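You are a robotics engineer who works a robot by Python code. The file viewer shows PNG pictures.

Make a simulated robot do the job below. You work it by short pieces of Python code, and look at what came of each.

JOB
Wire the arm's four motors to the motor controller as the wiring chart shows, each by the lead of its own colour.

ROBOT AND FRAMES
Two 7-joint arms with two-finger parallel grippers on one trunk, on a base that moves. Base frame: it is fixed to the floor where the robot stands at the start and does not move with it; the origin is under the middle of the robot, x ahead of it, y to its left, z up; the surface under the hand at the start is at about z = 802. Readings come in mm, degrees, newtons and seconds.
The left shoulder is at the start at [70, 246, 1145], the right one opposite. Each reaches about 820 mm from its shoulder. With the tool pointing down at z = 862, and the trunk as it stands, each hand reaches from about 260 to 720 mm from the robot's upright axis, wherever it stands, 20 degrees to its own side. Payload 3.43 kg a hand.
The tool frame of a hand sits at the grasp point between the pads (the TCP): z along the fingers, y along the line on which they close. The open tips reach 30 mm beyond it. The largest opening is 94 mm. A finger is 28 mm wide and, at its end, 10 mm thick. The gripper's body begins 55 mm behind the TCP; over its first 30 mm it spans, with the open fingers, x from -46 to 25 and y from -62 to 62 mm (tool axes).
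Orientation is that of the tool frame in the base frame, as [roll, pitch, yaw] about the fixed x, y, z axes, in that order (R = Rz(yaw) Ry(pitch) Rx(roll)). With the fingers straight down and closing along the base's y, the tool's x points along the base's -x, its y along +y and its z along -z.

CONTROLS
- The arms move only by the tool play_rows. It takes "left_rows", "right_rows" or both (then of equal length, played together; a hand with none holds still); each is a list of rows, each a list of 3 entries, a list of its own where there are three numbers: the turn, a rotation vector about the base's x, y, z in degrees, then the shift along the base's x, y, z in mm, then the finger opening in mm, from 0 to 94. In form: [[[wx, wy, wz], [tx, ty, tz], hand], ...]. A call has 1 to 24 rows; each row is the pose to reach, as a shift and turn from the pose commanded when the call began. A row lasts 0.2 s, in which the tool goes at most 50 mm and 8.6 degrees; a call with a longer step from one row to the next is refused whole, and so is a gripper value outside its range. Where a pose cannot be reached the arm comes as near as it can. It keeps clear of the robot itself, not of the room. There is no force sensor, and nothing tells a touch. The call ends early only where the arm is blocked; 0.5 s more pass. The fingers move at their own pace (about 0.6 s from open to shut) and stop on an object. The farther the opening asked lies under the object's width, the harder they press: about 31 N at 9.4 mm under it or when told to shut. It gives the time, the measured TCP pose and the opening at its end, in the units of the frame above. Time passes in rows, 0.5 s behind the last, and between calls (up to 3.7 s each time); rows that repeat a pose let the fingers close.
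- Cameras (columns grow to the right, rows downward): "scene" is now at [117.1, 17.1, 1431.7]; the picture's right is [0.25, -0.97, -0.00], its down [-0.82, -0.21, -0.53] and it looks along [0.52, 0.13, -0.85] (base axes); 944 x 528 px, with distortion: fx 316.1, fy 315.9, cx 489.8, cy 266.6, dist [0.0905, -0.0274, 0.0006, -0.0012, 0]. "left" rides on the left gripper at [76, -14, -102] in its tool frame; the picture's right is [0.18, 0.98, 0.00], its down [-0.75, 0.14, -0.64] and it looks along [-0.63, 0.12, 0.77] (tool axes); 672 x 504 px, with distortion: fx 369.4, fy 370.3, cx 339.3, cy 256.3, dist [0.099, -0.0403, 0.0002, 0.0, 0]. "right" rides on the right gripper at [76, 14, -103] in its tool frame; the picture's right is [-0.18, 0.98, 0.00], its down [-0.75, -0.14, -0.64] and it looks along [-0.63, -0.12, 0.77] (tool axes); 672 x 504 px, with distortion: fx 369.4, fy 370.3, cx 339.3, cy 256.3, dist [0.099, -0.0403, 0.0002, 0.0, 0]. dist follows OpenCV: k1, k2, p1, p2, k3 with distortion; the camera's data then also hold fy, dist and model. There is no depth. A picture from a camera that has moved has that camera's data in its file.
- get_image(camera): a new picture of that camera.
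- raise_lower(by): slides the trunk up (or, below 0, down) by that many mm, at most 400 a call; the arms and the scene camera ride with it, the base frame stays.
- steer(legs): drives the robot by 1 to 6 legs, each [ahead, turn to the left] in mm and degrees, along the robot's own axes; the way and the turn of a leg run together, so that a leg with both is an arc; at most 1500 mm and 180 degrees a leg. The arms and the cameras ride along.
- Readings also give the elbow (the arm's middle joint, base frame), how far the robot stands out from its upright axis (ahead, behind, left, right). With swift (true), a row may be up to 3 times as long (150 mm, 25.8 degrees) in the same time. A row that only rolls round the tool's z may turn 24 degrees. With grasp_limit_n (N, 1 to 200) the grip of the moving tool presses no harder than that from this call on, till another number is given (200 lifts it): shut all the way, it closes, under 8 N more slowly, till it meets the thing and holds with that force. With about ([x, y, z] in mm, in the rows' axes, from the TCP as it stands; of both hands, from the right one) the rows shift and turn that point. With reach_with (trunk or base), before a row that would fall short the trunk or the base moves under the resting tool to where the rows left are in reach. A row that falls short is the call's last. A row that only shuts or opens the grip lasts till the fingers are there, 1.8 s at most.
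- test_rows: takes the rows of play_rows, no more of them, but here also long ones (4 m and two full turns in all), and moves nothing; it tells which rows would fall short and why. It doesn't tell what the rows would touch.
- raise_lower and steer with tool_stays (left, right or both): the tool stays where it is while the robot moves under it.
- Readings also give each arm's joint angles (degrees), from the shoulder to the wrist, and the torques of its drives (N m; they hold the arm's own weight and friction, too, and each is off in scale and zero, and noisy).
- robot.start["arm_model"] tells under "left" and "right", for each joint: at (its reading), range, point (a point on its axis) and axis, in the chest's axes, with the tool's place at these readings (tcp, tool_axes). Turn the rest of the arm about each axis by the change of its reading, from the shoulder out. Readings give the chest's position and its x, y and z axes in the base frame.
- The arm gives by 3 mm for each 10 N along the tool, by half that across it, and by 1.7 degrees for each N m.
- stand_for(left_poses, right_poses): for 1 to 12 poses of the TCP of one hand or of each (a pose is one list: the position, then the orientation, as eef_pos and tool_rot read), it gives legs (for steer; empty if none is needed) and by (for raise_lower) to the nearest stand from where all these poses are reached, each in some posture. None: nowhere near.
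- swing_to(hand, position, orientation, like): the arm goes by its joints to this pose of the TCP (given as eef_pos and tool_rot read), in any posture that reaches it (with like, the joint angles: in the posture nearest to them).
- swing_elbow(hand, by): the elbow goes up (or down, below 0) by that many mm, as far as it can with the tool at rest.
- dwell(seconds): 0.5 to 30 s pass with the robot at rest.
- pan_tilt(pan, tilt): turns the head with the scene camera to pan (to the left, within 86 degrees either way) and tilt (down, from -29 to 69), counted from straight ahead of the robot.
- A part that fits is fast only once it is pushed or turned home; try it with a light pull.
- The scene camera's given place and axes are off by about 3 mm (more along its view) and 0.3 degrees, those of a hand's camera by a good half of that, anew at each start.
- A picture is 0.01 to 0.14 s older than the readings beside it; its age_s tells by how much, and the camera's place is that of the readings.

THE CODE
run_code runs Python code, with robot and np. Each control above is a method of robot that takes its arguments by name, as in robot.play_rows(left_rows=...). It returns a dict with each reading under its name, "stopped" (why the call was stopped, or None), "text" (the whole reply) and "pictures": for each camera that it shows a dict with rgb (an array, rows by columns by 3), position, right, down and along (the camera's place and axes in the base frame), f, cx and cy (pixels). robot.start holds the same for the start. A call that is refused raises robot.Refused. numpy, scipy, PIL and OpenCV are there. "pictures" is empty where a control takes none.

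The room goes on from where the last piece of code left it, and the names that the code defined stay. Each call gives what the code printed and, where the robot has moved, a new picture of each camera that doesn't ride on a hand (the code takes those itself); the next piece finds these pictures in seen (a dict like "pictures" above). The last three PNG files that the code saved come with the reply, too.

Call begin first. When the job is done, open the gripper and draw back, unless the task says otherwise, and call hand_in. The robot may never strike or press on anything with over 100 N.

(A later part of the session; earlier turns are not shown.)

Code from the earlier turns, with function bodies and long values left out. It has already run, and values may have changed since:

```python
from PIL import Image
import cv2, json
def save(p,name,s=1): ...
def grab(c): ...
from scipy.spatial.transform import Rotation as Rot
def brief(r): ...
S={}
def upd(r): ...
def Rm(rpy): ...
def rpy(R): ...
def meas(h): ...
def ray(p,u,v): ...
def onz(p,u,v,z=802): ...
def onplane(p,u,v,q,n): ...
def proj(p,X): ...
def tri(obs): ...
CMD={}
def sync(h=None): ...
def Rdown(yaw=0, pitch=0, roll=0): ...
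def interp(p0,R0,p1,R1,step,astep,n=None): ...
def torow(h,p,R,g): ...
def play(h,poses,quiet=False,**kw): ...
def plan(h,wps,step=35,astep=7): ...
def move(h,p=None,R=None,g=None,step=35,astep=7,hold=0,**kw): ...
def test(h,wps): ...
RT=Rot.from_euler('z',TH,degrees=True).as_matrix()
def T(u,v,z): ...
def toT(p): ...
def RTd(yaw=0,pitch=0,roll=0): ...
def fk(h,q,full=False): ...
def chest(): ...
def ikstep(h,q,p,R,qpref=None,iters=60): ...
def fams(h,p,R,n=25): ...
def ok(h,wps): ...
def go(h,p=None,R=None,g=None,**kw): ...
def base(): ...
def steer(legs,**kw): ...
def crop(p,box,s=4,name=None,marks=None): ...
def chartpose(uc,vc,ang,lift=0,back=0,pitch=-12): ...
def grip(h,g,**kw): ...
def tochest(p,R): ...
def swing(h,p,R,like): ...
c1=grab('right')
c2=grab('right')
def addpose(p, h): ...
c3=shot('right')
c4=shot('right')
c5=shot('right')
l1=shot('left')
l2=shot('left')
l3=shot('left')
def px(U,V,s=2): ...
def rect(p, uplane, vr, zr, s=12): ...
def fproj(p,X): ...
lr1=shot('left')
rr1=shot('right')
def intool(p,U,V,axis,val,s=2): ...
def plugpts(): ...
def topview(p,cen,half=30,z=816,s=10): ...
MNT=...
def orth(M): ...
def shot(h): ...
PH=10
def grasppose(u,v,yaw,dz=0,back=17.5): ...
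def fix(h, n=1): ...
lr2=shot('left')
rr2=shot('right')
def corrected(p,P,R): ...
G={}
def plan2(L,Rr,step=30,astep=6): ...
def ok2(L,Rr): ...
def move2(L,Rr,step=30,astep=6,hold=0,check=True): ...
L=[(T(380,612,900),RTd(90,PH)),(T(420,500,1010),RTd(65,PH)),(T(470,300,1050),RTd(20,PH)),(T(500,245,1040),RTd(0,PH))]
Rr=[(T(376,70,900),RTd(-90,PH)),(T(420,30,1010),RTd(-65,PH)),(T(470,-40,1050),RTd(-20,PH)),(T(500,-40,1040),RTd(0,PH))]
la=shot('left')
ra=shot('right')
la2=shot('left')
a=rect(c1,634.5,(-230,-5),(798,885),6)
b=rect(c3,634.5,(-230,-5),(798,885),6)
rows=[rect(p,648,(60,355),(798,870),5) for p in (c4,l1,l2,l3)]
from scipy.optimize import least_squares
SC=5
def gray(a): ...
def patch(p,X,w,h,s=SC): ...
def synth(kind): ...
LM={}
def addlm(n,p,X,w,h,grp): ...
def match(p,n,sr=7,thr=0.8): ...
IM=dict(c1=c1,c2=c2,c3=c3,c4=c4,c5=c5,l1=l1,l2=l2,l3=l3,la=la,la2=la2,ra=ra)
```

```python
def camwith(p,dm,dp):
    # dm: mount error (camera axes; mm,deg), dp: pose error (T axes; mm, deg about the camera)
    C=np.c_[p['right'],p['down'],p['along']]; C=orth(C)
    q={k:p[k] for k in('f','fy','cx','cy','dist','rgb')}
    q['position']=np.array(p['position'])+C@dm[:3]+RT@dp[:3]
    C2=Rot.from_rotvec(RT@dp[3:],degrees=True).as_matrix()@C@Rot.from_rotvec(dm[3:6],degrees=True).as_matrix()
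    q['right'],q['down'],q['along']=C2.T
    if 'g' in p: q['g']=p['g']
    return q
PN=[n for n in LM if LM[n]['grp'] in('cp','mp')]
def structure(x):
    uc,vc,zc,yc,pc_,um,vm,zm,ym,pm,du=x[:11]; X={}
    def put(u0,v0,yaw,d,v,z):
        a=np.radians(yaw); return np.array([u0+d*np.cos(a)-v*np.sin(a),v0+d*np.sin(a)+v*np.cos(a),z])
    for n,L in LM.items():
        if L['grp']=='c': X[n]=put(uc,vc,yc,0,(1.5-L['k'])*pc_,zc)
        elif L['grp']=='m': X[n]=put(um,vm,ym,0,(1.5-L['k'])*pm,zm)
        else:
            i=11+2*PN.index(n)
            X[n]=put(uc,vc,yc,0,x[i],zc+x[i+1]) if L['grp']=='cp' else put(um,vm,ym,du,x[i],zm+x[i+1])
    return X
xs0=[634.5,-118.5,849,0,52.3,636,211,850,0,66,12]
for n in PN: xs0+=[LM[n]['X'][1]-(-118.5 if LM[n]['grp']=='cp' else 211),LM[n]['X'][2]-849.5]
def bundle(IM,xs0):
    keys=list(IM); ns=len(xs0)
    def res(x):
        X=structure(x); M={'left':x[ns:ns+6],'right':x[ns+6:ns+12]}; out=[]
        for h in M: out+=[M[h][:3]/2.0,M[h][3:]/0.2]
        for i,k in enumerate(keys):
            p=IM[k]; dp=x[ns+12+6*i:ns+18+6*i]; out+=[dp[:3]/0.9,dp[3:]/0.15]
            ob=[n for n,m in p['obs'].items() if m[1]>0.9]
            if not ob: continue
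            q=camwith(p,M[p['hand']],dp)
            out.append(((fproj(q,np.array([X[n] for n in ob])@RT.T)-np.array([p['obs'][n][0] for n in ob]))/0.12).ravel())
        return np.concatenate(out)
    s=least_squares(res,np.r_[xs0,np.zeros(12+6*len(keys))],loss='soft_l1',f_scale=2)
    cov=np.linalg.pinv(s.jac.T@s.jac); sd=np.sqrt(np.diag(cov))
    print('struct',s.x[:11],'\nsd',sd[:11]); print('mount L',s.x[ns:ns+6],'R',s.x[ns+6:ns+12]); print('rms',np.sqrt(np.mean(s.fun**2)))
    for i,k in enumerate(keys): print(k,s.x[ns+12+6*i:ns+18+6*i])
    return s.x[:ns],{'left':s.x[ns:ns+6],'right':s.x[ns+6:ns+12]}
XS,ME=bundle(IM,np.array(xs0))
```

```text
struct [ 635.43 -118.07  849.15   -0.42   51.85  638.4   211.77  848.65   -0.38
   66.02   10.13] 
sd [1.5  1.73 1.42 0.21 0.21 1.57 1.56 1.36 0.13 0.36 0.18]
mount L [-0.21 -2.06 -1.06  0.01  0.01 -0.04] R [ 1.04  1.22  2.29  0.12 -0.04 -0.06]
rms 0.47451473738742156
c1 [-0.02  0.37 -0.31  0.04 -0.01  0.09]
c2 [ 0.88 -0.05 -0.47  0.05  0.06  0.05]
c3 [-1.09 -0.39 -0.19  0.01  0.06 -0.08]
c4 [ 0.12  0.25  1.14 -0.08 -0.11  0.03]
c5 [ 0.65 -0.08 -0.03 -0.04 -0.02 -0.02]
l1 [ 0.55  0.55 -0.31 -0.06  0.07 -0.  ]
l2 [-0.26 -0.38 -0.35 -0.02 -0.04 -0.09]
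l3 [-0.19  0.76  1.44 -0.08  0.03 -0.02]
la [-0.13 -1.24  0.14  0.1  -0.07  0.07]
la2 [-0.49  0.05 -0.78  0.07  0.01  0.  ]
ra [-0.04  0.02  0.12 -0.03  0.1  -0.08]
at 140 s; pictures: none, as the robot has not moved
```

```python
def settle_struct(XS):
    X=structure(XS)
    for n in LM: LM[n]['X']=X[n]
_structure=structure
def structure(x):
    x=np.array(x); x[4]=52; x[9]=66; x[7]=x[2]; x[8]=x[3]; return _structure(x)
# re-cut the templates from corrected cameras, then match and fit again
settle_struct(XS)
def locate(p,verbose=False,sr=6):
    q=camwith(p,ME[p['hand']],np.zeros(6)); ms={n:match(q,n,sr,0.9) for n in LM}; ob={n:m for n,m in ms.items() if m}
    p['obs']=ob
    if len(ob)<2: print('few landmarks',list(ob)); return q
    Xs=np.array([LM[n]['X'] for n in ob])@RT.T; U=np.array([m[0] for m in ob.values()])
    def res(dp): return np.r_[dp[:3]/1.2,dp[3:]/0.15,((fproj(camwith(p,ME[p['hand']],dp),Xs)-U)/0.12).ravel()]
    s=least_squares(res,np.zeros(6),loss='soft_l1',f_scale=2)
    q=camwith(p,ME[p['hand']],s.x); q['dp']=s.x; q['hand']=p['hand']; q['sd']=np.sqrt(np.diag(np.linalg.inv(s.jac.T@s.jac)))
    if verbose: print(len(ob),'lms; dp',s.x,'sd',q['sd'][:3],'max res px %.2f'%(np.abs(s.fun[6:]).max()*.12))
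    return q
for p in IM.values(): locate(p)
XS,ME=bundle(IM,XS); settle_struct(XS); YAW=XS[3]
def edgez(q,u,v,z0):
    a,_=patch(q,np.array([u,v,z0]),10,10,10); pr=a.mean(1); g=np.gradient(cv2.GaussianBlur(pr[:,None],(0,0),2)[:,0]); i=np.argmax(g); return z0-(i-len(pr)//2)/10
for k in('c1','c2','c3'):
    q=locate(IM[k]); print(k,[round(edgez(q,LM['Y']['X'][0]+(v+92)*0.007,v,804),2) for v in (-70,-110,-170)])
q=locate(l2); a=rect(q,XS[5]+XS[10],(160,200),(795,830),14); q=locate(c5); b=rect(q,XS[5]+XS[10]-.7,(70,110),(795,830),14); q=locate(c3); c=rect(q,XS[0]+.7,(-30,5),(795,830),14)
im=np.hstack([a,b,c])
for z in range(796,830,2): cv2.putText(im,str(z),(2,int((830-z)*14)+4),0,.4,(0,255,255)); [cv2.line(im,(x,int((830-z)*14)),(x+10,int((830-z)*14)),(0,255,255)) for x in (30,560,1120)]
Image.fromarray(im).save('a.png')
```

```text
code42:38: RuntimeWarning: invalid value encountered in sqrt
  cov=np.linalg.pinv(s.jac.T@s.jac); sd=np.sqrt(np.diag(cov))
struct [ 635.84 -118.45  848.53   -0.42   56.72  638.18  211.97  849.93   -4.08
   78.93   10.1 ] 
sd [1.42 1.52 1.32 0.12 0.   1.35 1.51  nan  nan 0.   0.16]
mount L [ 0.04 -2.06 -1.01  0.05 -0.   -0.01] R [ 0.77  1.15  2.3   0.19  0.   -0.05]
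rms 0.4506374616059327
c1 [ 0.03  0.19 -0.28  0.03  0.02  0.07]
c2 [ 0.98 -0.34 -0.62  0.02  0.07  0.03]
c3 [-1.13 -0.5  -0.37  0.02  0.04 -0.06]
c4 [ 0.25  0.53  1.25 -0.06 -0.1   0.02]
c5 [ 0.7   0.16  0.08  0.01 -0.01 -0.01]
l1 [ 0.47  0.57 -0.28 -0.06  0.07 -0.  ]
l2 [-0.31 -0.41 -0.32 -0.02 -0.03 -0.07]
l3 [-0.28  0.72  1.45 -0.08  0.03 -0.  ]
la [-0.04 -1.2   0.08  0.11 -0.06  0.05]
la2 [-0.4   0.12 -0.86  0.07  0.02 -0.02]
ra [-0.28  0.03  0.29 -0.03  0.08 -0.03]
c1 [np.float64(804.4), np.float64(804.4), np.float64(804.4)]
c2 [np.float64(804.4), np.float64(804.4), np.float64(804.5)]
c3 [np.float64(804.5), np.float64(804.5), np.float64(804.6)]
at 140 s; pictures: a.png
```

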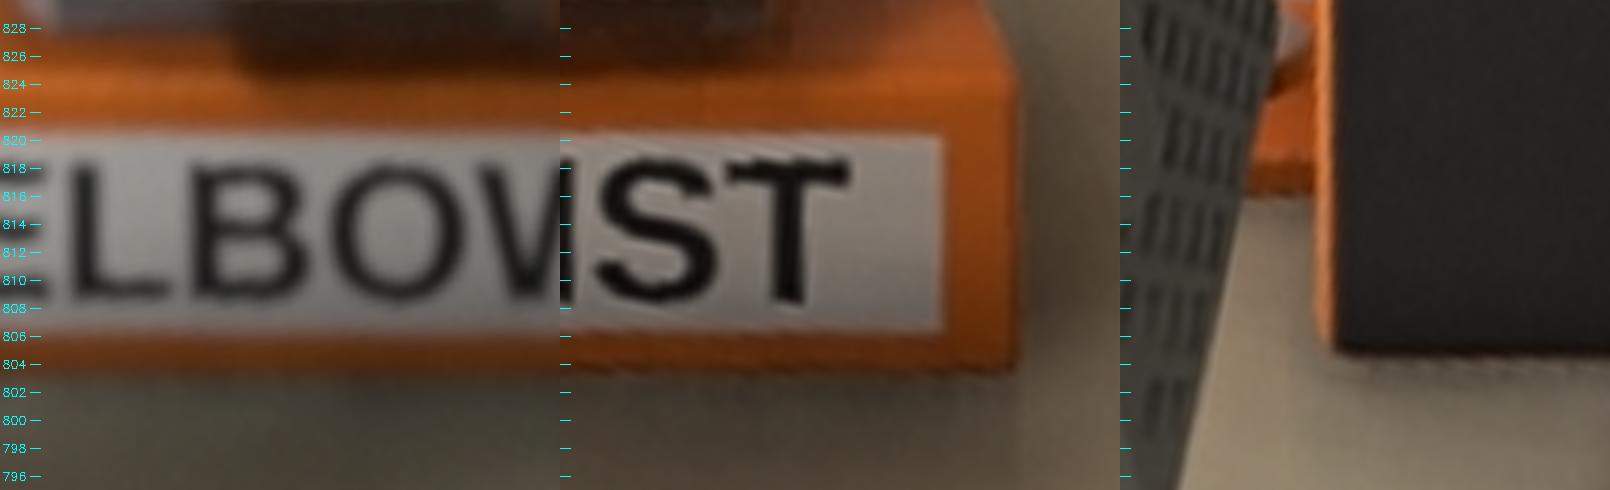

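```python
ZT=802.5
def cam0(p):
    q=camwith(p,ME[p['hand']],np.zeros(6)); q['hand']=p['hand']; return q
def edgefind(q,A,B,n=7,sr=2.5,lo=.12,hi=.88,mask=None):
    # points of strongest colour step across the projected segment A-B
    a,b=fproj(q,[A,B]); d=(b-a)/np.linalg.norm(b-a); nn=np.array([-d[1],d[0]])
    ts=np.arange(-sr-1,sr+1.01,.2); out=[]
    im=q['rgb'].astype(np.float32)
    for f in np.linspace(lo,hi,n):
        c=a+(b-a)*f
        if mask is not None and not mask(c): continue
        P=c+ts[:,None,None]*nn+np.array([-1,0,1.])[None,:,None]*d
        pr=cv2.remap(im,P[...,0].astype(np.float32),P[...,1].astype(np.float32),cv2.INTER_CUBIC).mean(1)
        pr=cv2.GaussianBlur(pr,(1,0),sigmaX=0.01,sigmaY=2.5) if False else np.array([np.convolve(pr[:,k],np.hanning(9)/np.hanning(9).sum(),'same') for k in range(3)]).T
        g=np.linalg.norm(np.gradient(pr,axis=0),axis=1); g[:5]=0; g[-5:]=0; i=g.argmax()
        if i<=5 or i>=len(g)-6 or g[i]<1.0: continue
        o=.5*(g[i-1]-g[i+1])/(g[i-1]-2*g[i]+g[i+1]); out.append(c+nn*(ts[i]+.2*o))
    return np.array(out).reshape(-1,2)
def linedist(q,A,B,pts):
    a,b=fproj(q,[A,B]); d=(b-a)/np.linalg.norm(b-a); return (pts-a)@np.array([-d[1],d[0]])
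DIM=dict(PW=17.,PL=24.,PT=14.,TW=12.,TL=11.,TT=8.)
def pedges(D,hand):
    w,l,t,tw,tl,tt=D['PW']/2,D['PL'],D['PT']/2,D['TW']/2,D['TL'],D['TT']/2
    s=-1 if hand=='right' else 1   # far side (away from the camera's offset)
    return dict(front=([0,-w+1,t],[0,w-1,t]),far=([-l+3,s*w,t-.3],[0,s*w,t-.3]),near=([-l+3,-s*w,t-.6],[0,-s*w,t-.6]),
      tip=([tl,-tw,tt],[tl,tw,tt]),tfar=([4,s*tw,tt],[tl,s*tw,tt]),tnear=([4,-s*tw,tt],[tl,-s*tw,tt]),rear=([-l,s*5,-t],[-l,s*(w-1),-t]))
def Pose(u,v,z,yaw,pitch=0,roll=0):
    return T(u,v,z),RT@Rot.from_euler('ZYX',[yaw,-pitch,roll],degrees=True).as_matrix()
def drawplug(q,P,box,s=8,D=None):
    D=D or DIM; a=crop(q,box,s); x0,y0=int(round(box[0])),int(round(box[1]))
    B=np.array([[x,y,z] for x in(-D['PL'],0) for y in(-D['PW']/2,D['PW']/2) for z in(-D['PT']/2,D['PT']/2)])
    Tp=np.array([[x,y,z] for x in(0,D['TL']) for y in(-D['TW']/2,D['TW']/2) for z in(-D['TT']/2,D['TT']/2)])
    for M,E in((B,[(1,3),(5,7),(1,5),(3,7),(0,2),(0,1),(2,3)]),(Tp,[(5,7),(1,5),(3,7)])):
        U=(fproj(q,P[0]+M@P[1].T)-[x0,y0]+.5)*s-.5
        for i,j in E: cv2.line(a,tuple(np.round(U[i]*16).astype(int)),tuple(np.round(U[j]*16).astype(int)),(0,255,255),1,cv2.LINE_AA,4)
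    return a
def fitplug(q,x0,free=(),iters=3,names=None,z=None):
    x=np.array(x0,float); D=dict(DIM); h=q['hand']
    def unpack(y):
        D2=dict(D); D2.update({k:y[3+i] for i,k in enumerate(free)}); return Pose(y[0],y[1],(ZT+D2['PT']/2) if z is None else z,y[2]),D2
    y=np.r_[x,[D[k] for k in free]]
    for it in range(iters):
        P,D2=unpack(y); E=pedges(D2,h)
        ob={k:edgefind(q,P[0]+P[1]@e[0],P[0]+P[1]@e[1],n=3 if k in('rear','tfar','tnear') else 7,sr=4 if it==0 else 2) for k,e in E.items() if names is None or k in names}
        def res(y):
            P,D2=unpack(y); E=pedges(D2,h)
            return np.concatenate([linedist(q,P[0]+P[1]@E[k][0],P[0]+P[1]@E[k][1],o)/.2 for k,o in ob.items()]+[[(y[3+i]-DIM[k])/2 for i,k in enumerate(free)]])
        s=least_squares(res,y,loss='soft_l1'); y=s.x
    P,D2=unpack(y); return y,P,D2,np.sqrt(np.mean(s.fun**2))*.2
ims=[]
for nm,p,x0 in [('lr1',lr1,(378,646,90)),('lr2',lr2,(378.5,645.4,90)),('lg',G['left'][0],(378.5,645.4,90)),('rr1',rr1,(374,41,-91)),('rr2',rr2,(374.3,40,-91)),('rg',G['right'][0],(374.3,40,-91))]:
    q=cam0(p); c=fproj(p,T(x0[0],x0[1],816))[0]; X=toT(onz(q,*c,ZT+14)); 
    y,P,D2,e=fitplug(q,(X[0],X[1],x0[2]),free=('PW','TW','TL','PL')); print(nm,y,'rms px %.2f'%e)
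    if nm in('lg','rg'): ims.append(drawplug(q,P,(295,160,385,270),8,D2))
Image.fromarray(np.hstack(ims)).save('a.png')
```

```text
lr1 [378.22 642.27  89.62  17.26  12.03  11.57  23.35] rms px 0.24
lr2 [378.97 641.59  89.8   17.08  11.86  11.55  24.01] rms px 0.28
lg [378.31 641.78  90.09  17.49  11.87  11.66  24.04] rms px 0.28
rr1 [374.03  39.8  -90.8   17.01  11.71  10.85  24.05] rms px 0.31
rr2 [374.77  39.22 -90.8   17.53  11.89  11.11  23.83] rms px 0.32
rg [374.24  38.76 -90.87  17.77  12.28  11.23  24.05] rms px 0.25
at 140 s; pictures: a.png
```

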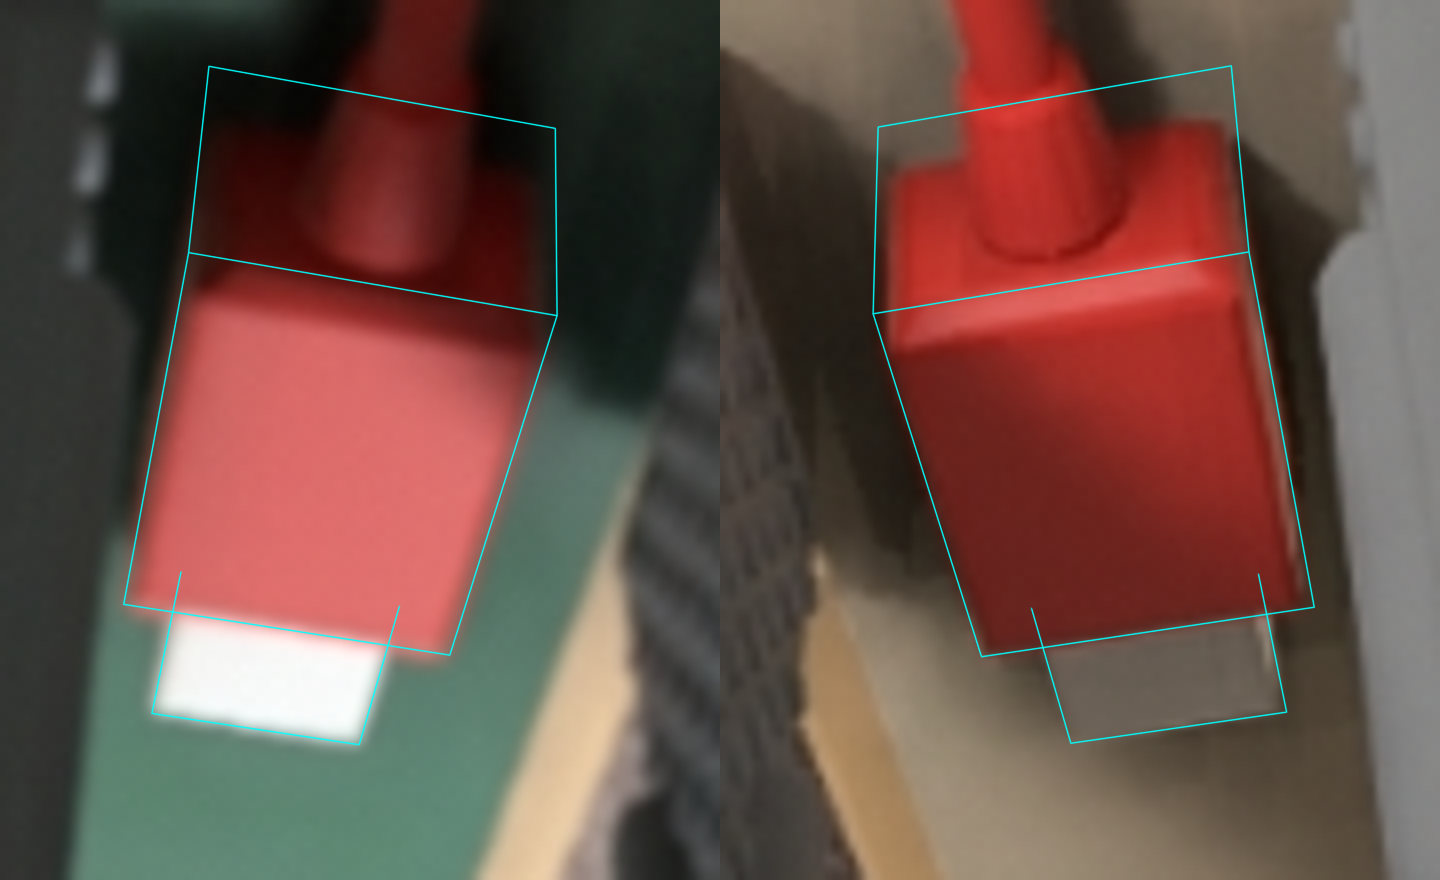

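```python
DIM.update(PW=17.3,PL=22.7,PT=13.4,TW=12.,TL=11.2,TT=8.)
def Cm(q): return np.c_[q['right'],q['down'],q['along']]
def incam(q,P): return Cm(q).T@(P[0]-q['position']),Cm(q).T@P[1]
def fromcam(q,Pc): return q['position']+Cm(q)@Pc[0],Cm(q)@Pc[1]
def pedges_closed(D,hand):
    w,l,t,tw,tl,tt=D['PW']/2,D['PL'],D['PT']/2,D['TW']/2,D['TL'],D['TT']/2
    s=-1 if hand=='right' else 1
    return dict(front=([0,s*1,t],[0,s*(w-1),t]),tip=([tl,s*1,tt],[tl,s*tw,tt]),tfar=([4,s*tw,tt],[tl,s*tw,tt]),far=([-8,s*w,t-.3],[0,s*w,t-.3]))
def refit(q,Pc,names=('front','tip','tfar'),sr=3):
    # shift of the plug along and across (in its own plane) that the picture shows
    P=fromcam(q,Pc); E={k:e for k,e in pedges_closed(DIM,q['hand']).items() if k in names}; y=np.zeros(2)
    for it in range(2):
        o=P[0]+P[1]@[y[0],y[1],0]
        ob={k:edgefind(q,o+P[1]@e[0],o+P[1]@e[1],n=5,sr=sr if it==0 else 1.6,lo=.2,hi=.8) for k,e in E.items()}
        def res(y):
            o=P[0]+P[1]@[y[0],y[1],0]
            return np.concatenate([linedist(q,o+P[1]@E[k][0],o+P[1]@E[k][1],pts)/.2 for k,pts in ob.items()]+[y/3])
        s=least_squares(res,y,loss='soft_l1'); y=s.x
    return y,(Pc[0]+Pc[1]@[y[0],y[1],0],Pc[1]),np.sqrt(np.mean(s.fun**2))*.2
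HELD={}
def learn(h,a,b,x0):
    # a: picture just before closing, b: just after; same commanded pose
    qa,qb=cam0(a),cam0(b); qa['position']=qb['position']=(qa['position']+qb['position'])/2
    C=orth(Cm(qa)+Cm(qb))
    for q in(qa,qb): q['right'],q['down'],q['along']=C.T
    y,P,D2,e=fitplug(qa,x0,free=('TW',)); print(h,'on table',y,'rms %.2f'%e,'cam z',qa['position'][2])
    Pc=incam(qa,P); d,Pc,e=refit(qb,Pc,sr=5); print('  shift at closing',d,'rms %.2f'%e)
    Rt=orth(MNT[h][1]); print('  axis in tool',Rt@Pc[1][:,0],'origin in tool',MNT[h][0]+Rt@(Pc[0]+ME[h][:3]))
    HELD[h]=Pc
learn('left',*G['left'],(378.3,641.8,90)); learn('right',*G['right'],(374.2,38.8,-91))
def sockpose(n): return Pose(*LM[n]['X'],YAW)
def state(h,n,verbose=True,fit=True):
    p=shot(h); q=locate(p,verbose); Pc=HELD[h]; d=np.zeros(2)
    if fit: d,Pc,e=refit(q,Pc,sr=2.5)
    P=fromcam(q,Pc); Sx,SR=sockpose(n); o=SR.T@(P[0]-Sx); tip=SR.T@(P[0]+P[1][:,0]*DIM['TL']-Sx)
    rv=Rot.from_matrix(SR.T@P[1]).as_rotvec(degrees=True)
    if verbose: print(h,n,'tip',tip,'front',o,'rot',rv,'slip',d)
    return dict(q=q,p=p,P=P,tip=tip,o=o,rv=rv,slip=d,n=n,h=h)
def show(st,s=8,box=(285,190,395,300)):
    q=st['q']; a=drawplug(q,st['P'],box,s); Sx,SR=sockpose(st['n'])
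    U=(fproj(q,Sx+np.array([[0,-6.6,-4.7],[0,6.6,-4.7],[0,6.6,4.7],[0,-6.6,4.7]])@SR.T)-box[:2]+.5)*s-.5
    cv2.polylines(a,[np.round(U*16).astype(np.int32)],True,(255,255,0),1,cv2.LINE_AA,4); return a
def servo(st,gap,rot=True,gain=1.,step=6,off=(0,0)):
    h=st['h']; Sx,SR=sockpose(st['n']); p,R,g=CMD[h]
    dR=Rot.from_rotvec(-SR@st['rv']*(1 if rot else 0),degrees=True).as_matrix()
    tipw=Sx+SR@st['tip']; arm=tipw-(st['p']['tcp'])
    newp=p+gain*(SR@(np.array([-gap,off[0],off[1]])-st['tip']))+arm-dR@arm
    move(h,newp,dR@R,step=step,hold=3,quiet=True)
sr_=state('right','X'); sl=state('left','SHOULDER')
servo(sr_,10); sr_=state('right','X'); servo(sr_,3); sr_=state('right','X')
Image.fromarray(np.hstack([show(sl),show(sr_)])).save('a.png')
```

```text
left on table [378.32 642.03  89.84  11.93] rms 0.50 cam z 922.9932608205296
  shift at closing [1.01 1.39] rms 0.29
  axis in tool [-0.98 -0.01  0.17] origin in tool [-15.49   1.21  30.15]
right on table [374.18  37.18 -90.3   12.39] rms 0.66 cam z 924.0540680342838
  shift at closing [ 0.51 -0.65] rms 0.21
  axis in tool [-0.99  0.01  0.17] origin in tool [-20.15  -0.71  30.89]
5 lms; dp [-0.35  0.18  0.33 -0.03  0.07 -0.04] sd [0.31 0.48 0.33] max res px 0.12
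right X tip [-30.74  -0.5    0.23] front [-41.94  -0.68   0.29] rot [-0.07  0.33  0.91] slip [ 0.06 -0.26]
8 lms; dp [-0.4   0.13 -0.89  0.06  0.01 -0.02] sd [0.26 0.23 0.26] max res px 0.05
left SHOULDER tip [-33.44   0.8    1.65] front [-44.64   0.81   1.65] rot [ 0.31  0.02 -0.  ] slip [-0.57  0.23]
8 lms; dp [-0.28 -0.67 -0.47  0.02 -0.06  0.08] sd [0.18 0.2  0.19] max res px 0.32
right X tip [-10.21   0.86  -0.07] front [-21.41   0.76  -0.13] rot [-0.06 -0.27  0.52] slip [ 0.39 -0.24]
8 lms; dp [-0.35 -0.35 -0.19  0.09 -0.03  0.01] sd [0.17 0.19 0.17] max res px 0.35
right X tip [-4.07 -0.51  0.43] front [-15.27  -0.52   0.37] rot [-0.07 -0.29  0.03] slip [ 0.05 -0.26]
at 142 s; pictures: scene, a.png
```

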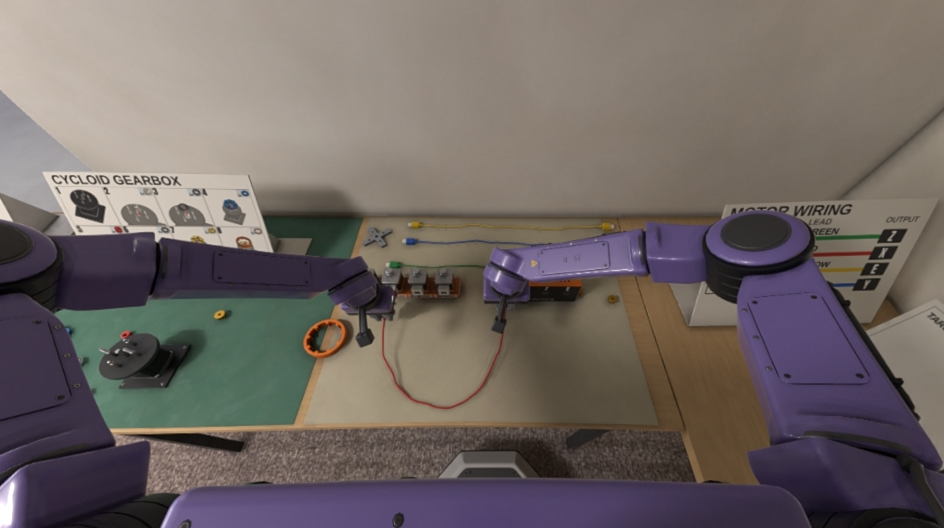

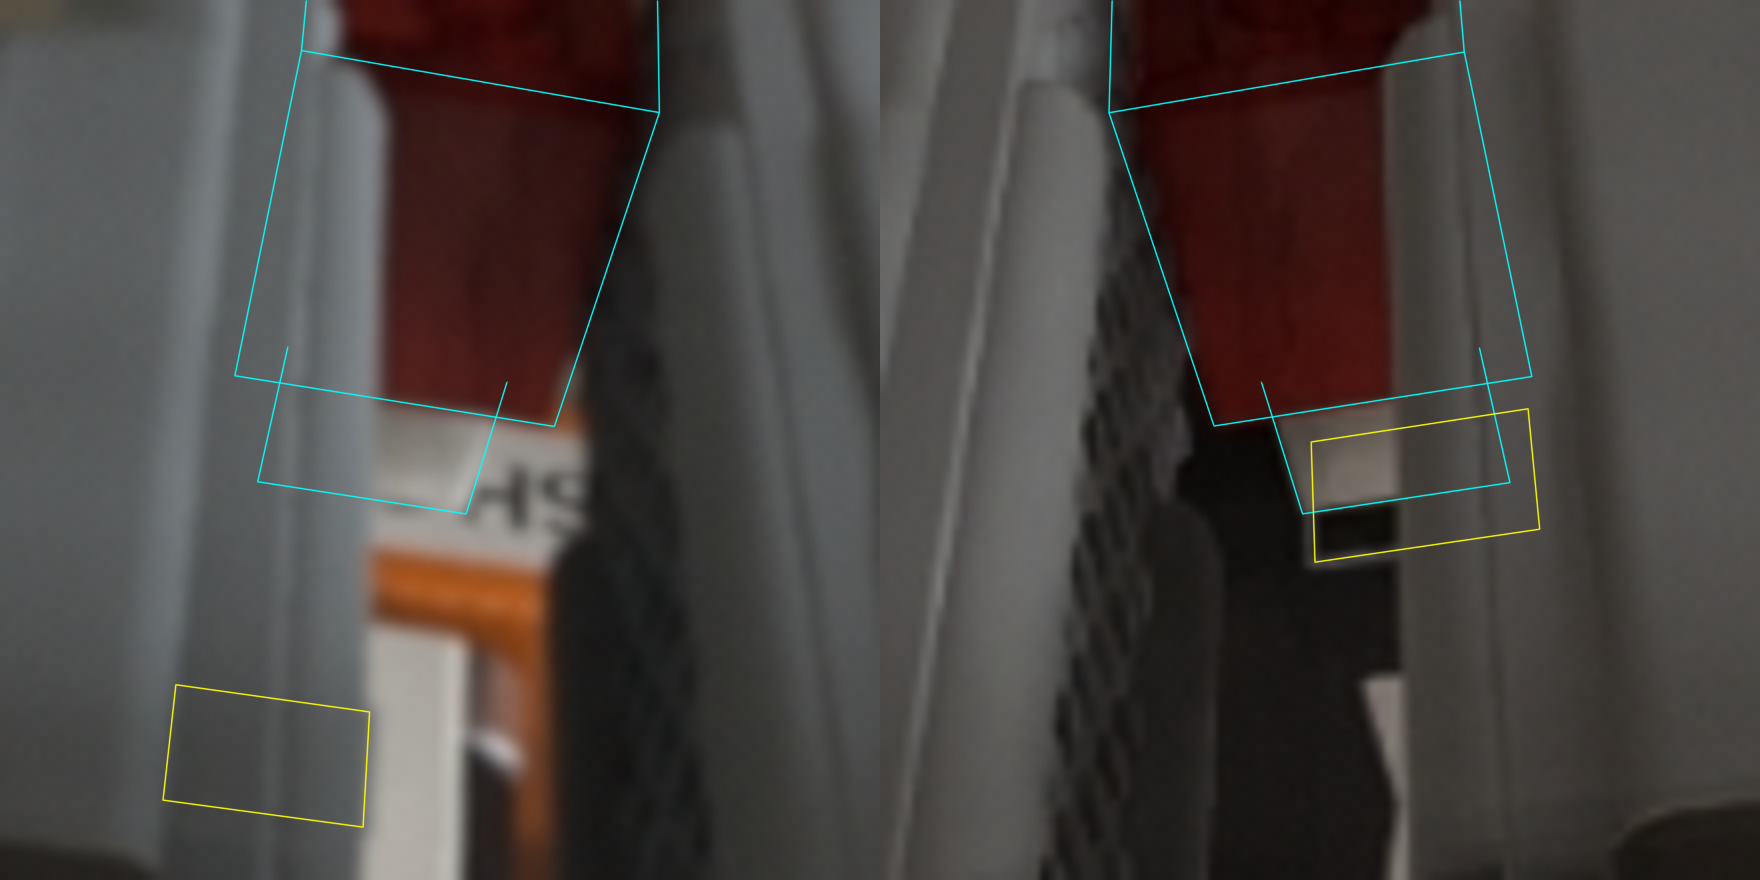

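```python
def learn(h,a,b,x0):
    qa,qb=cam0(a),cam0(b); qa['position']=qb['position']=(qa['position']+qb['position'])/2
    C=orth(Cm(qa)+Cm(qb))
    for q in(qa,qb): q['right'],q['down'],q['along']=C.T
    y,P,D2,e=fitplug(qa,x0,free=('TW',),names=('front','far','near','tip','tfar','tnear')); print(h,'on table',y,'rms %.2f'%e,'cam z %.1f'%qa['position'][2])
    Pc=incam(qa,P); Rt=orth(MNT[h][1])
    ex=Rt@Pc[1][:,0]; ex[1]=0; ex/=np.linalg.norm(ex); ey=np.array([0,1.,0]); Pc=(Pc[0],Rt.T@np.c_[ex,ey,np.cross(ex,ey)])
    d,Pc,e=refit(qb,Pc,sr=5); print('  shift at closing',d,'rms %.2f'%e)
    print('  axis in tool',Rt@Pc[1][:,0],'origin in tool',MNT[h][0]+Rt@(Pc[0]+ME[h][:3]))
    HELD[h]=Pc
learn('left',*G['left'],(378.3,641.8,90)); learn('right',*G['right'],(374.2,38.8,-91))
sr_=state('right','X')
servo(sr_,2,rot=False); sr_=state('right','X')
servo(sr_,1.5,rot=False,gain=.8); sr_=state('right','X'); print(S['right_joint torques'])
Image.fromarray(show(sr_)).save('a.png')
```

```text
left on table [378.34 642.01  89.9   11.91] rms 0.41 cam z 923.0
  shift at closing [1.08 1.35] rms 0.30
  axis in tool [-0.98 -0.    0.17] origin in tool [-15.53   1.17  30.16]
right on table [374.22  37.23 -90.88  12.4 ] rms 0.57 cam z 924.1
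  shift at closing [ 0.6 -0.6] rms 0.21
  axis in tool [-0.99 -0.    0.17] origin in tool [-20.18  -0.63  30.89]
8 lms; dp [-0.35 -0.36 -0.18  0.1  -0.03  0.01] sd [0.17 0.19 0.17] max res px 0.36
right X tip [-4.03 -0.57  0.44] front [-15.23  -0.43   0.38] rot [-0.33 -0.29 -0.71] slip [ 0.05 -0.26]
8 lms; dp [-0.49 -0.96 -1.    0.12 -0.06  0.1 ] sd [0.17 0.2  0.17] max res px 0.53
right X tip [-1.39  0.22  0.21] front [-12.59   0.35   0.15] rot [-0.29 -0.31 -0.66] slip [ 0.05 -0.26]
9 lms; dp [ 0.15 -1.07 -0.57  0.12 -0.01  0.07] sd [0.18 0.2  0.17] max res px 0.51
right X tip [-1.03 -0.43  0.8 ] front [-12.22  -0.3    0.75] rot [-0.31 -0.27 -0.68] slip [-0.01 -0.29]
[12.05, -0.53, 7.97, -0.05, -0.12, -0.16, -0.04]
at 144 s; pictures: scene, a.png
```

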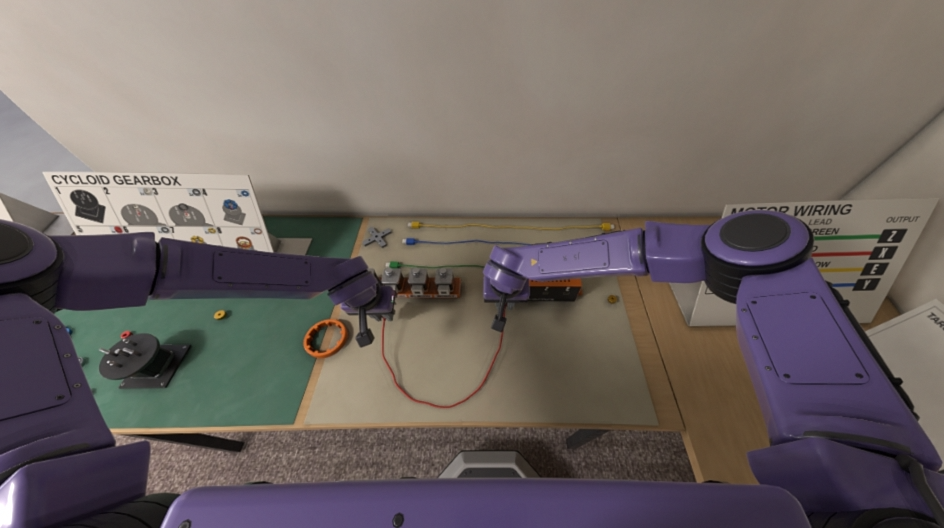

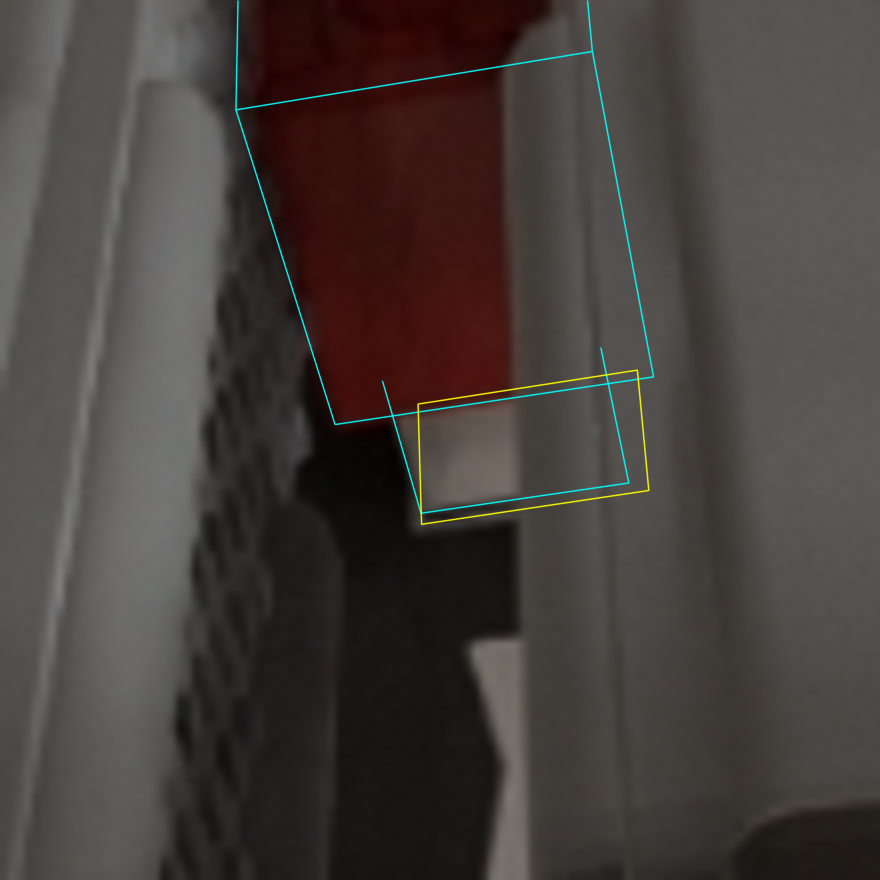

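```python
def push(h,dx,dy=0,dz=0,step=1.5,hold=3):
    SR=sockpose('X')[1]; move(h,CMD[h][0]+SR@np.array([dx,dy,dz],float),step=step,hold=hold,quiet=True)
def force(h,t0,t1=None):
    t1=np.array(S[h+'_joint torques'] if t1 is None else t1); p,R,pts,axs=fk(h,S[h+'_joint angles'],True)
    J=np.cross(axs,(p+R[:,2]*27-pts)/1000); F=np.linalg.lstsq(J,t1-np.array(t0),rcond=None)[0]
    return toT(chest()[1]@F)
t0=S['right_joint torques']
push('right',0.3,0.35,-0.6,hold=1); push('right',4.7); sr_=state('right','X'); print(S['right_joint torques'],force('right',t0))
Image.fromarray(show(sr_)).save('a.png')
```

```text
6 lms; dp [-1.22 -0.63 -0.47  0.07 -0.03  0.12] sd [0.31 0.23 0.28] max res px 0.11
right X tip [ 3.21  0.1  -1.38] front [-7.99  0.33 -1.37] rot [-0.31  0.04 -1.17] slip [ 0.1 -0.1]
[13.39, 0.16, 8.93, -1.59, -0.48, -0.42, -0.04] [3.48 0.35 0.32]
at 146 s; pictures: scene, a.png
```

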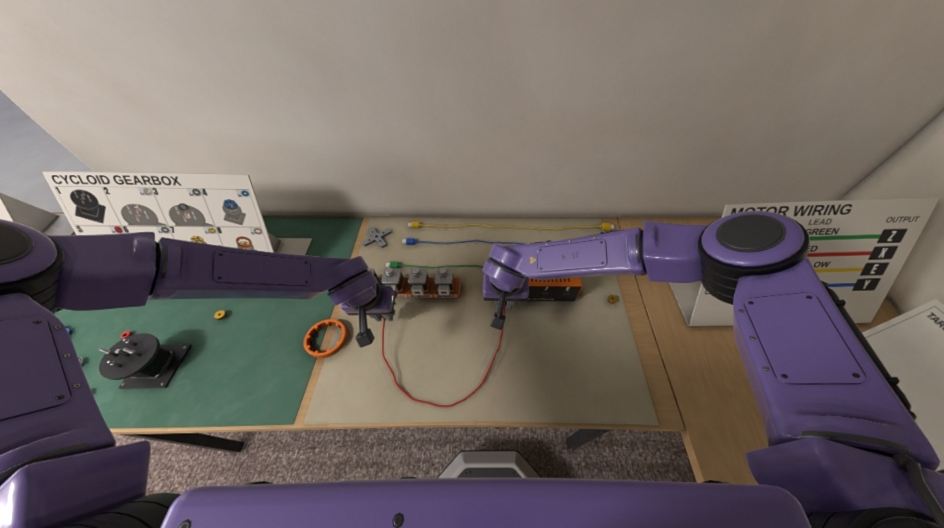

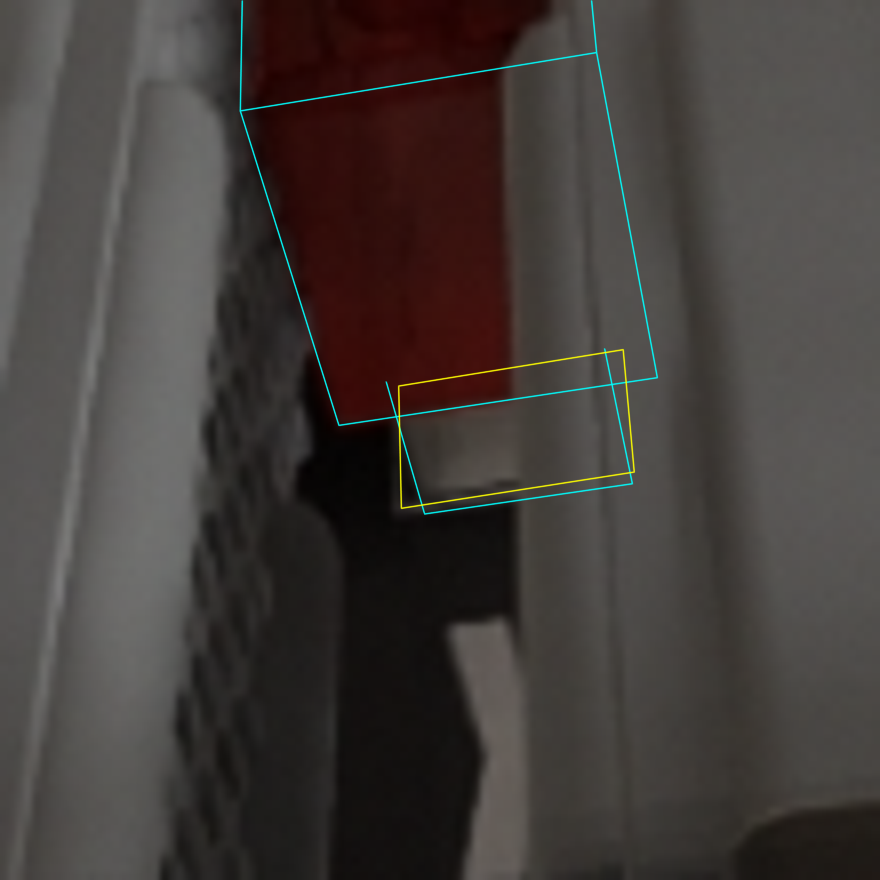

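```python
ims=[]
for dx,dz in [(4,0.4),(4,0)]:
    push('right',dx,0,dz); sr_=state('right','X'); print(S['right_joint torques'],force('right',t0)); ims.append(show(sr_,7))
Image.fromarray(np.hstack(ims)).save('a.png')
```

```text
6 lms; dp [-0.75  0.09 -0.69 -0.01 -0.08  0.05] sd [0.29 0.21 0.28] max res px 0.06
right X tip [ 6.07  0.09 -1.35] front [-5.13  0.33 -1.31] rot [-0.37  0.19 -1.24] slip [ 0.15 -0.14]
[14.58, 0.39, 9.27, -2.14, -0.98, -1.02, -0.02] [5.61 0.83 0.71]
6 lms; dp [-0.51 -0.59 -0.08  0.05 -0.1   0.07] sd [0.28 0.27 0.27] max res px 0.05
right X tip [ 7.54  0.21 -1.39] front [-3.66  0.45 -1.28] rot [-0.44  0.56 -1.24] slip [ 0.16 -0.09]
[16.1, 1.16, 10.27, -4.36, -1.7, -1.86, -0.06] [11.69  2.37 -1.01]
at 149 s; pictures: scene, a.png
```

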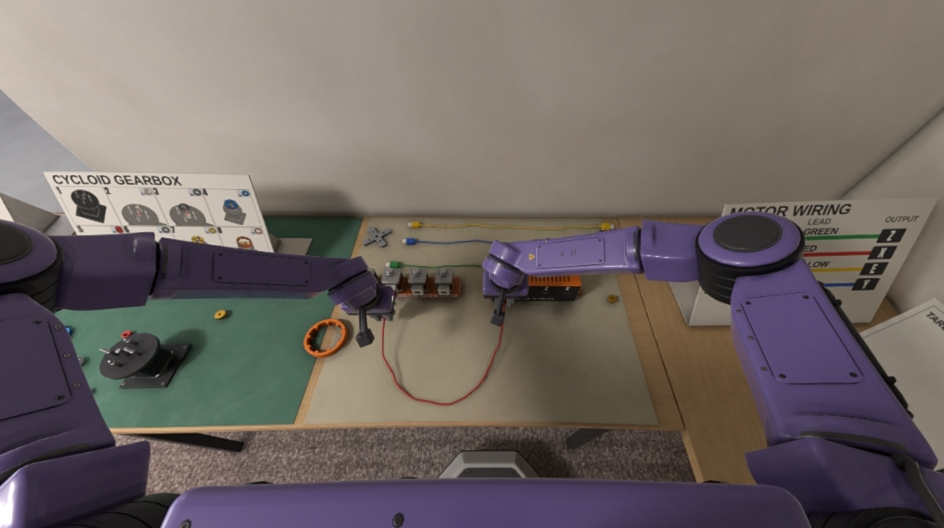

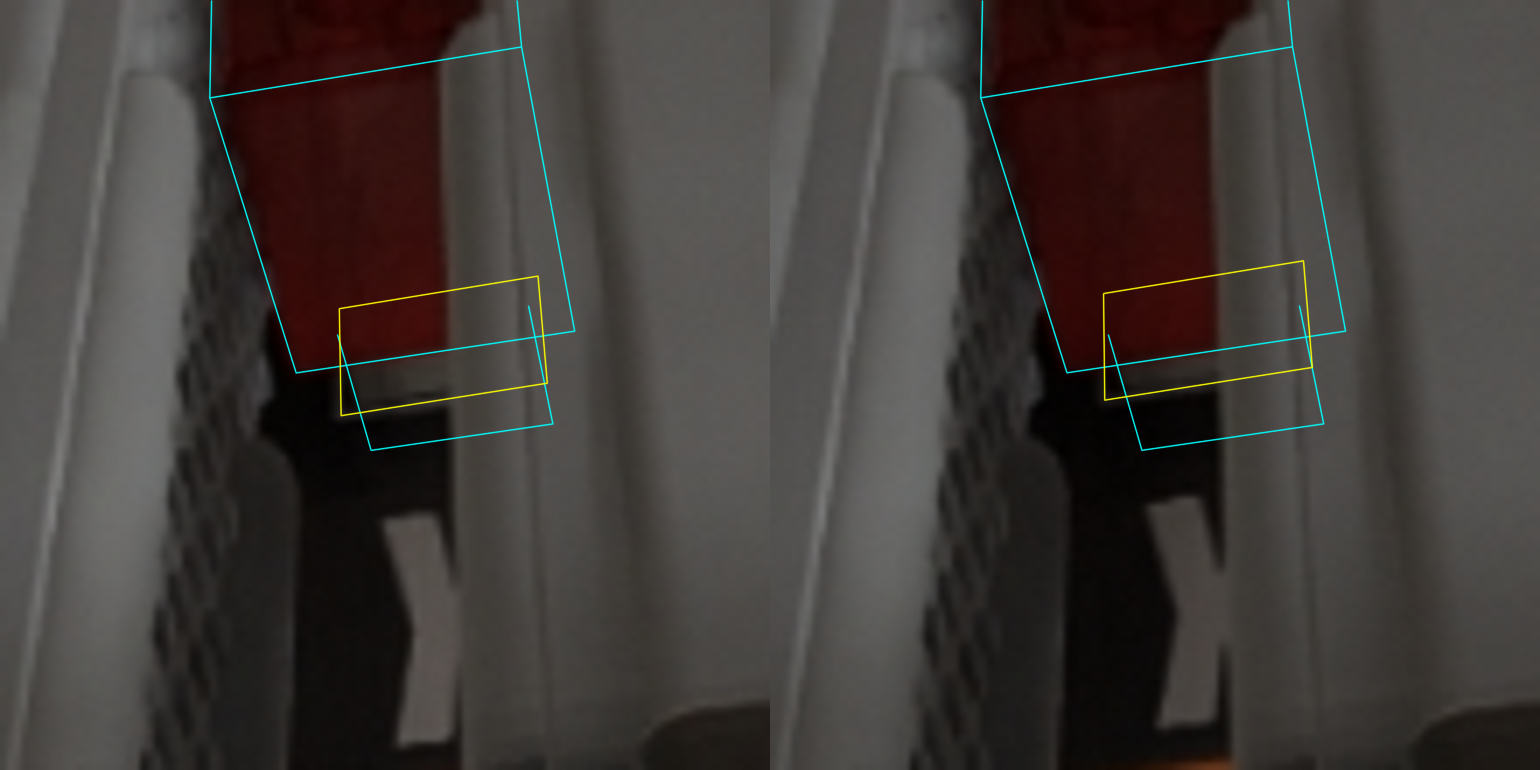

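```python
def straighten(st,dx=0,dy=0,dz=0,gain=1.):
    h=st['h']; Sx,SR=sockpose(st['n']); p,R,g=CMD[h]
    dR=Rot.from_rotvec(-SR@st['rv']*gain,degrees=True).as_matrix(); arm=Sx-st['p']['tcp']
    move(h,p+SR@np.array([dx,dy,dz],float)+arm-dR@arm,dR@R,step=1.5,hold=3,quiet=True)
ims=[]
straighten(sr_,2,0,0.4); sr_=state('right','X'); print(S['right_joint torques'],force('right',t0)); ims.append(show(sr_,7))
push('right',3); sr_=state('right','X'); print(S['right_joint torques'],force('right',t0)); ims.append(show(sr_,7))
Image.fromarray(np.hstack(ims)).save('a.png')
```

```text
6 lms; dp [-0.75  0.4  -0.51  0.05 -0.11  0.04] sd [0.28 0.26 0.27] max res px 0.05
right X tip [ 8.07  0.53 -1.36] front [-3.13  0.5  -1.28] rot [0.28 0.43 0.14] slip [0.14 0.11]
[16.59, 1.2, 11.09, -4.28, -1.82, -2.31, -0.09] [12.35  3.04 -0.31]
7 lms; dp [-1.03 -0.27 -0.73 -0.11 -0.11  0.02] sd [0.24 0.18 0.18] max res px 0.10
right X tip [12.37  0.38 -1.57] front [ 1.17  0.36 -1.55] rot [0.22 0.11 0.09] slip [ 0.32 -0.  ]
[16.53, 0.96, 10.52, -4.72, -1.68, -1.76, -0.06] [12.45  2.58 -0.93]
at 151 s; pictures: scene, a.png
```

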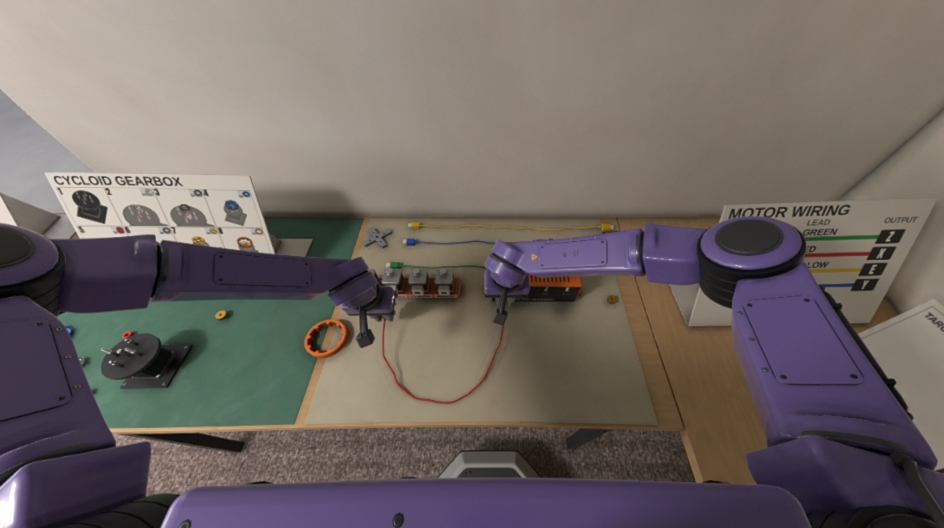

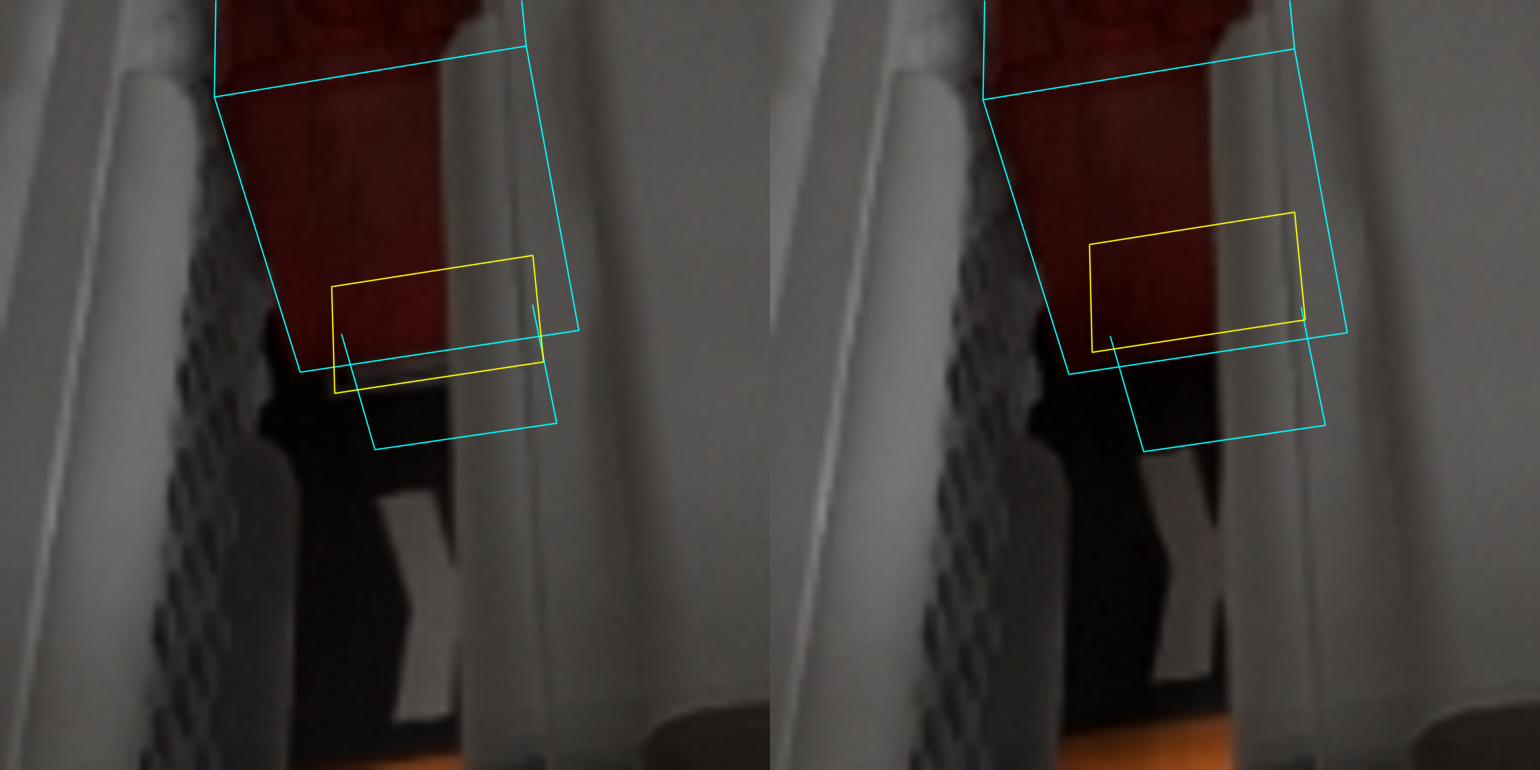

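```python
push('right',2.5); sr_=state('right','X'); print(force('right',t0))
push('right',-7); sr_=state('right','X'); print(force('right',t0))
push('right',-3); sr_=state('right','X'); print(force('right',t0))
Image.fromarray(show(sr_,7)).save('a.png')
```

```text
7 lms; dp [-1.58  0.12 -1.01 -0.   -0.17 -0.03] sd [0.26 0.18 0.19] max res px 0.15
right X tip [12.26  0.41 -1.54] front [ 1.06  0.39 -1.48] rot [0.2  0.29 0.1 ] slip [ 0.27 -0.  ]
[15.27  2.59 -0.8 ]
7 lms; dp [-1.33 -0.43 -1.3  -0.06 -0.15 -0.02] sd [0.25 0.18 0.18] max res px 0.12
right X tip [12.29  0.41 -1.47] front [ 1.09  0.4  -1.55] rot [ 0.25 -0.43  0.08] slip [ 0.27 -0.  ]
[3.6  0.02 1.25]
7 lms; dp [-0.91 -0.44 -0.96 -0.01 -0.14  0.01] sd [0.25 0.18 0.18] max res px 0.13
right X tip [12.34  0.43 -1.38] front [ 1.14  0.4  -1.52] rot [ 0.28 -0.69  0.14] slip [ 0.36 -0.01]
[-2.5  -0.87  3.85]
at 155 s; pictures: scene, a.png
```

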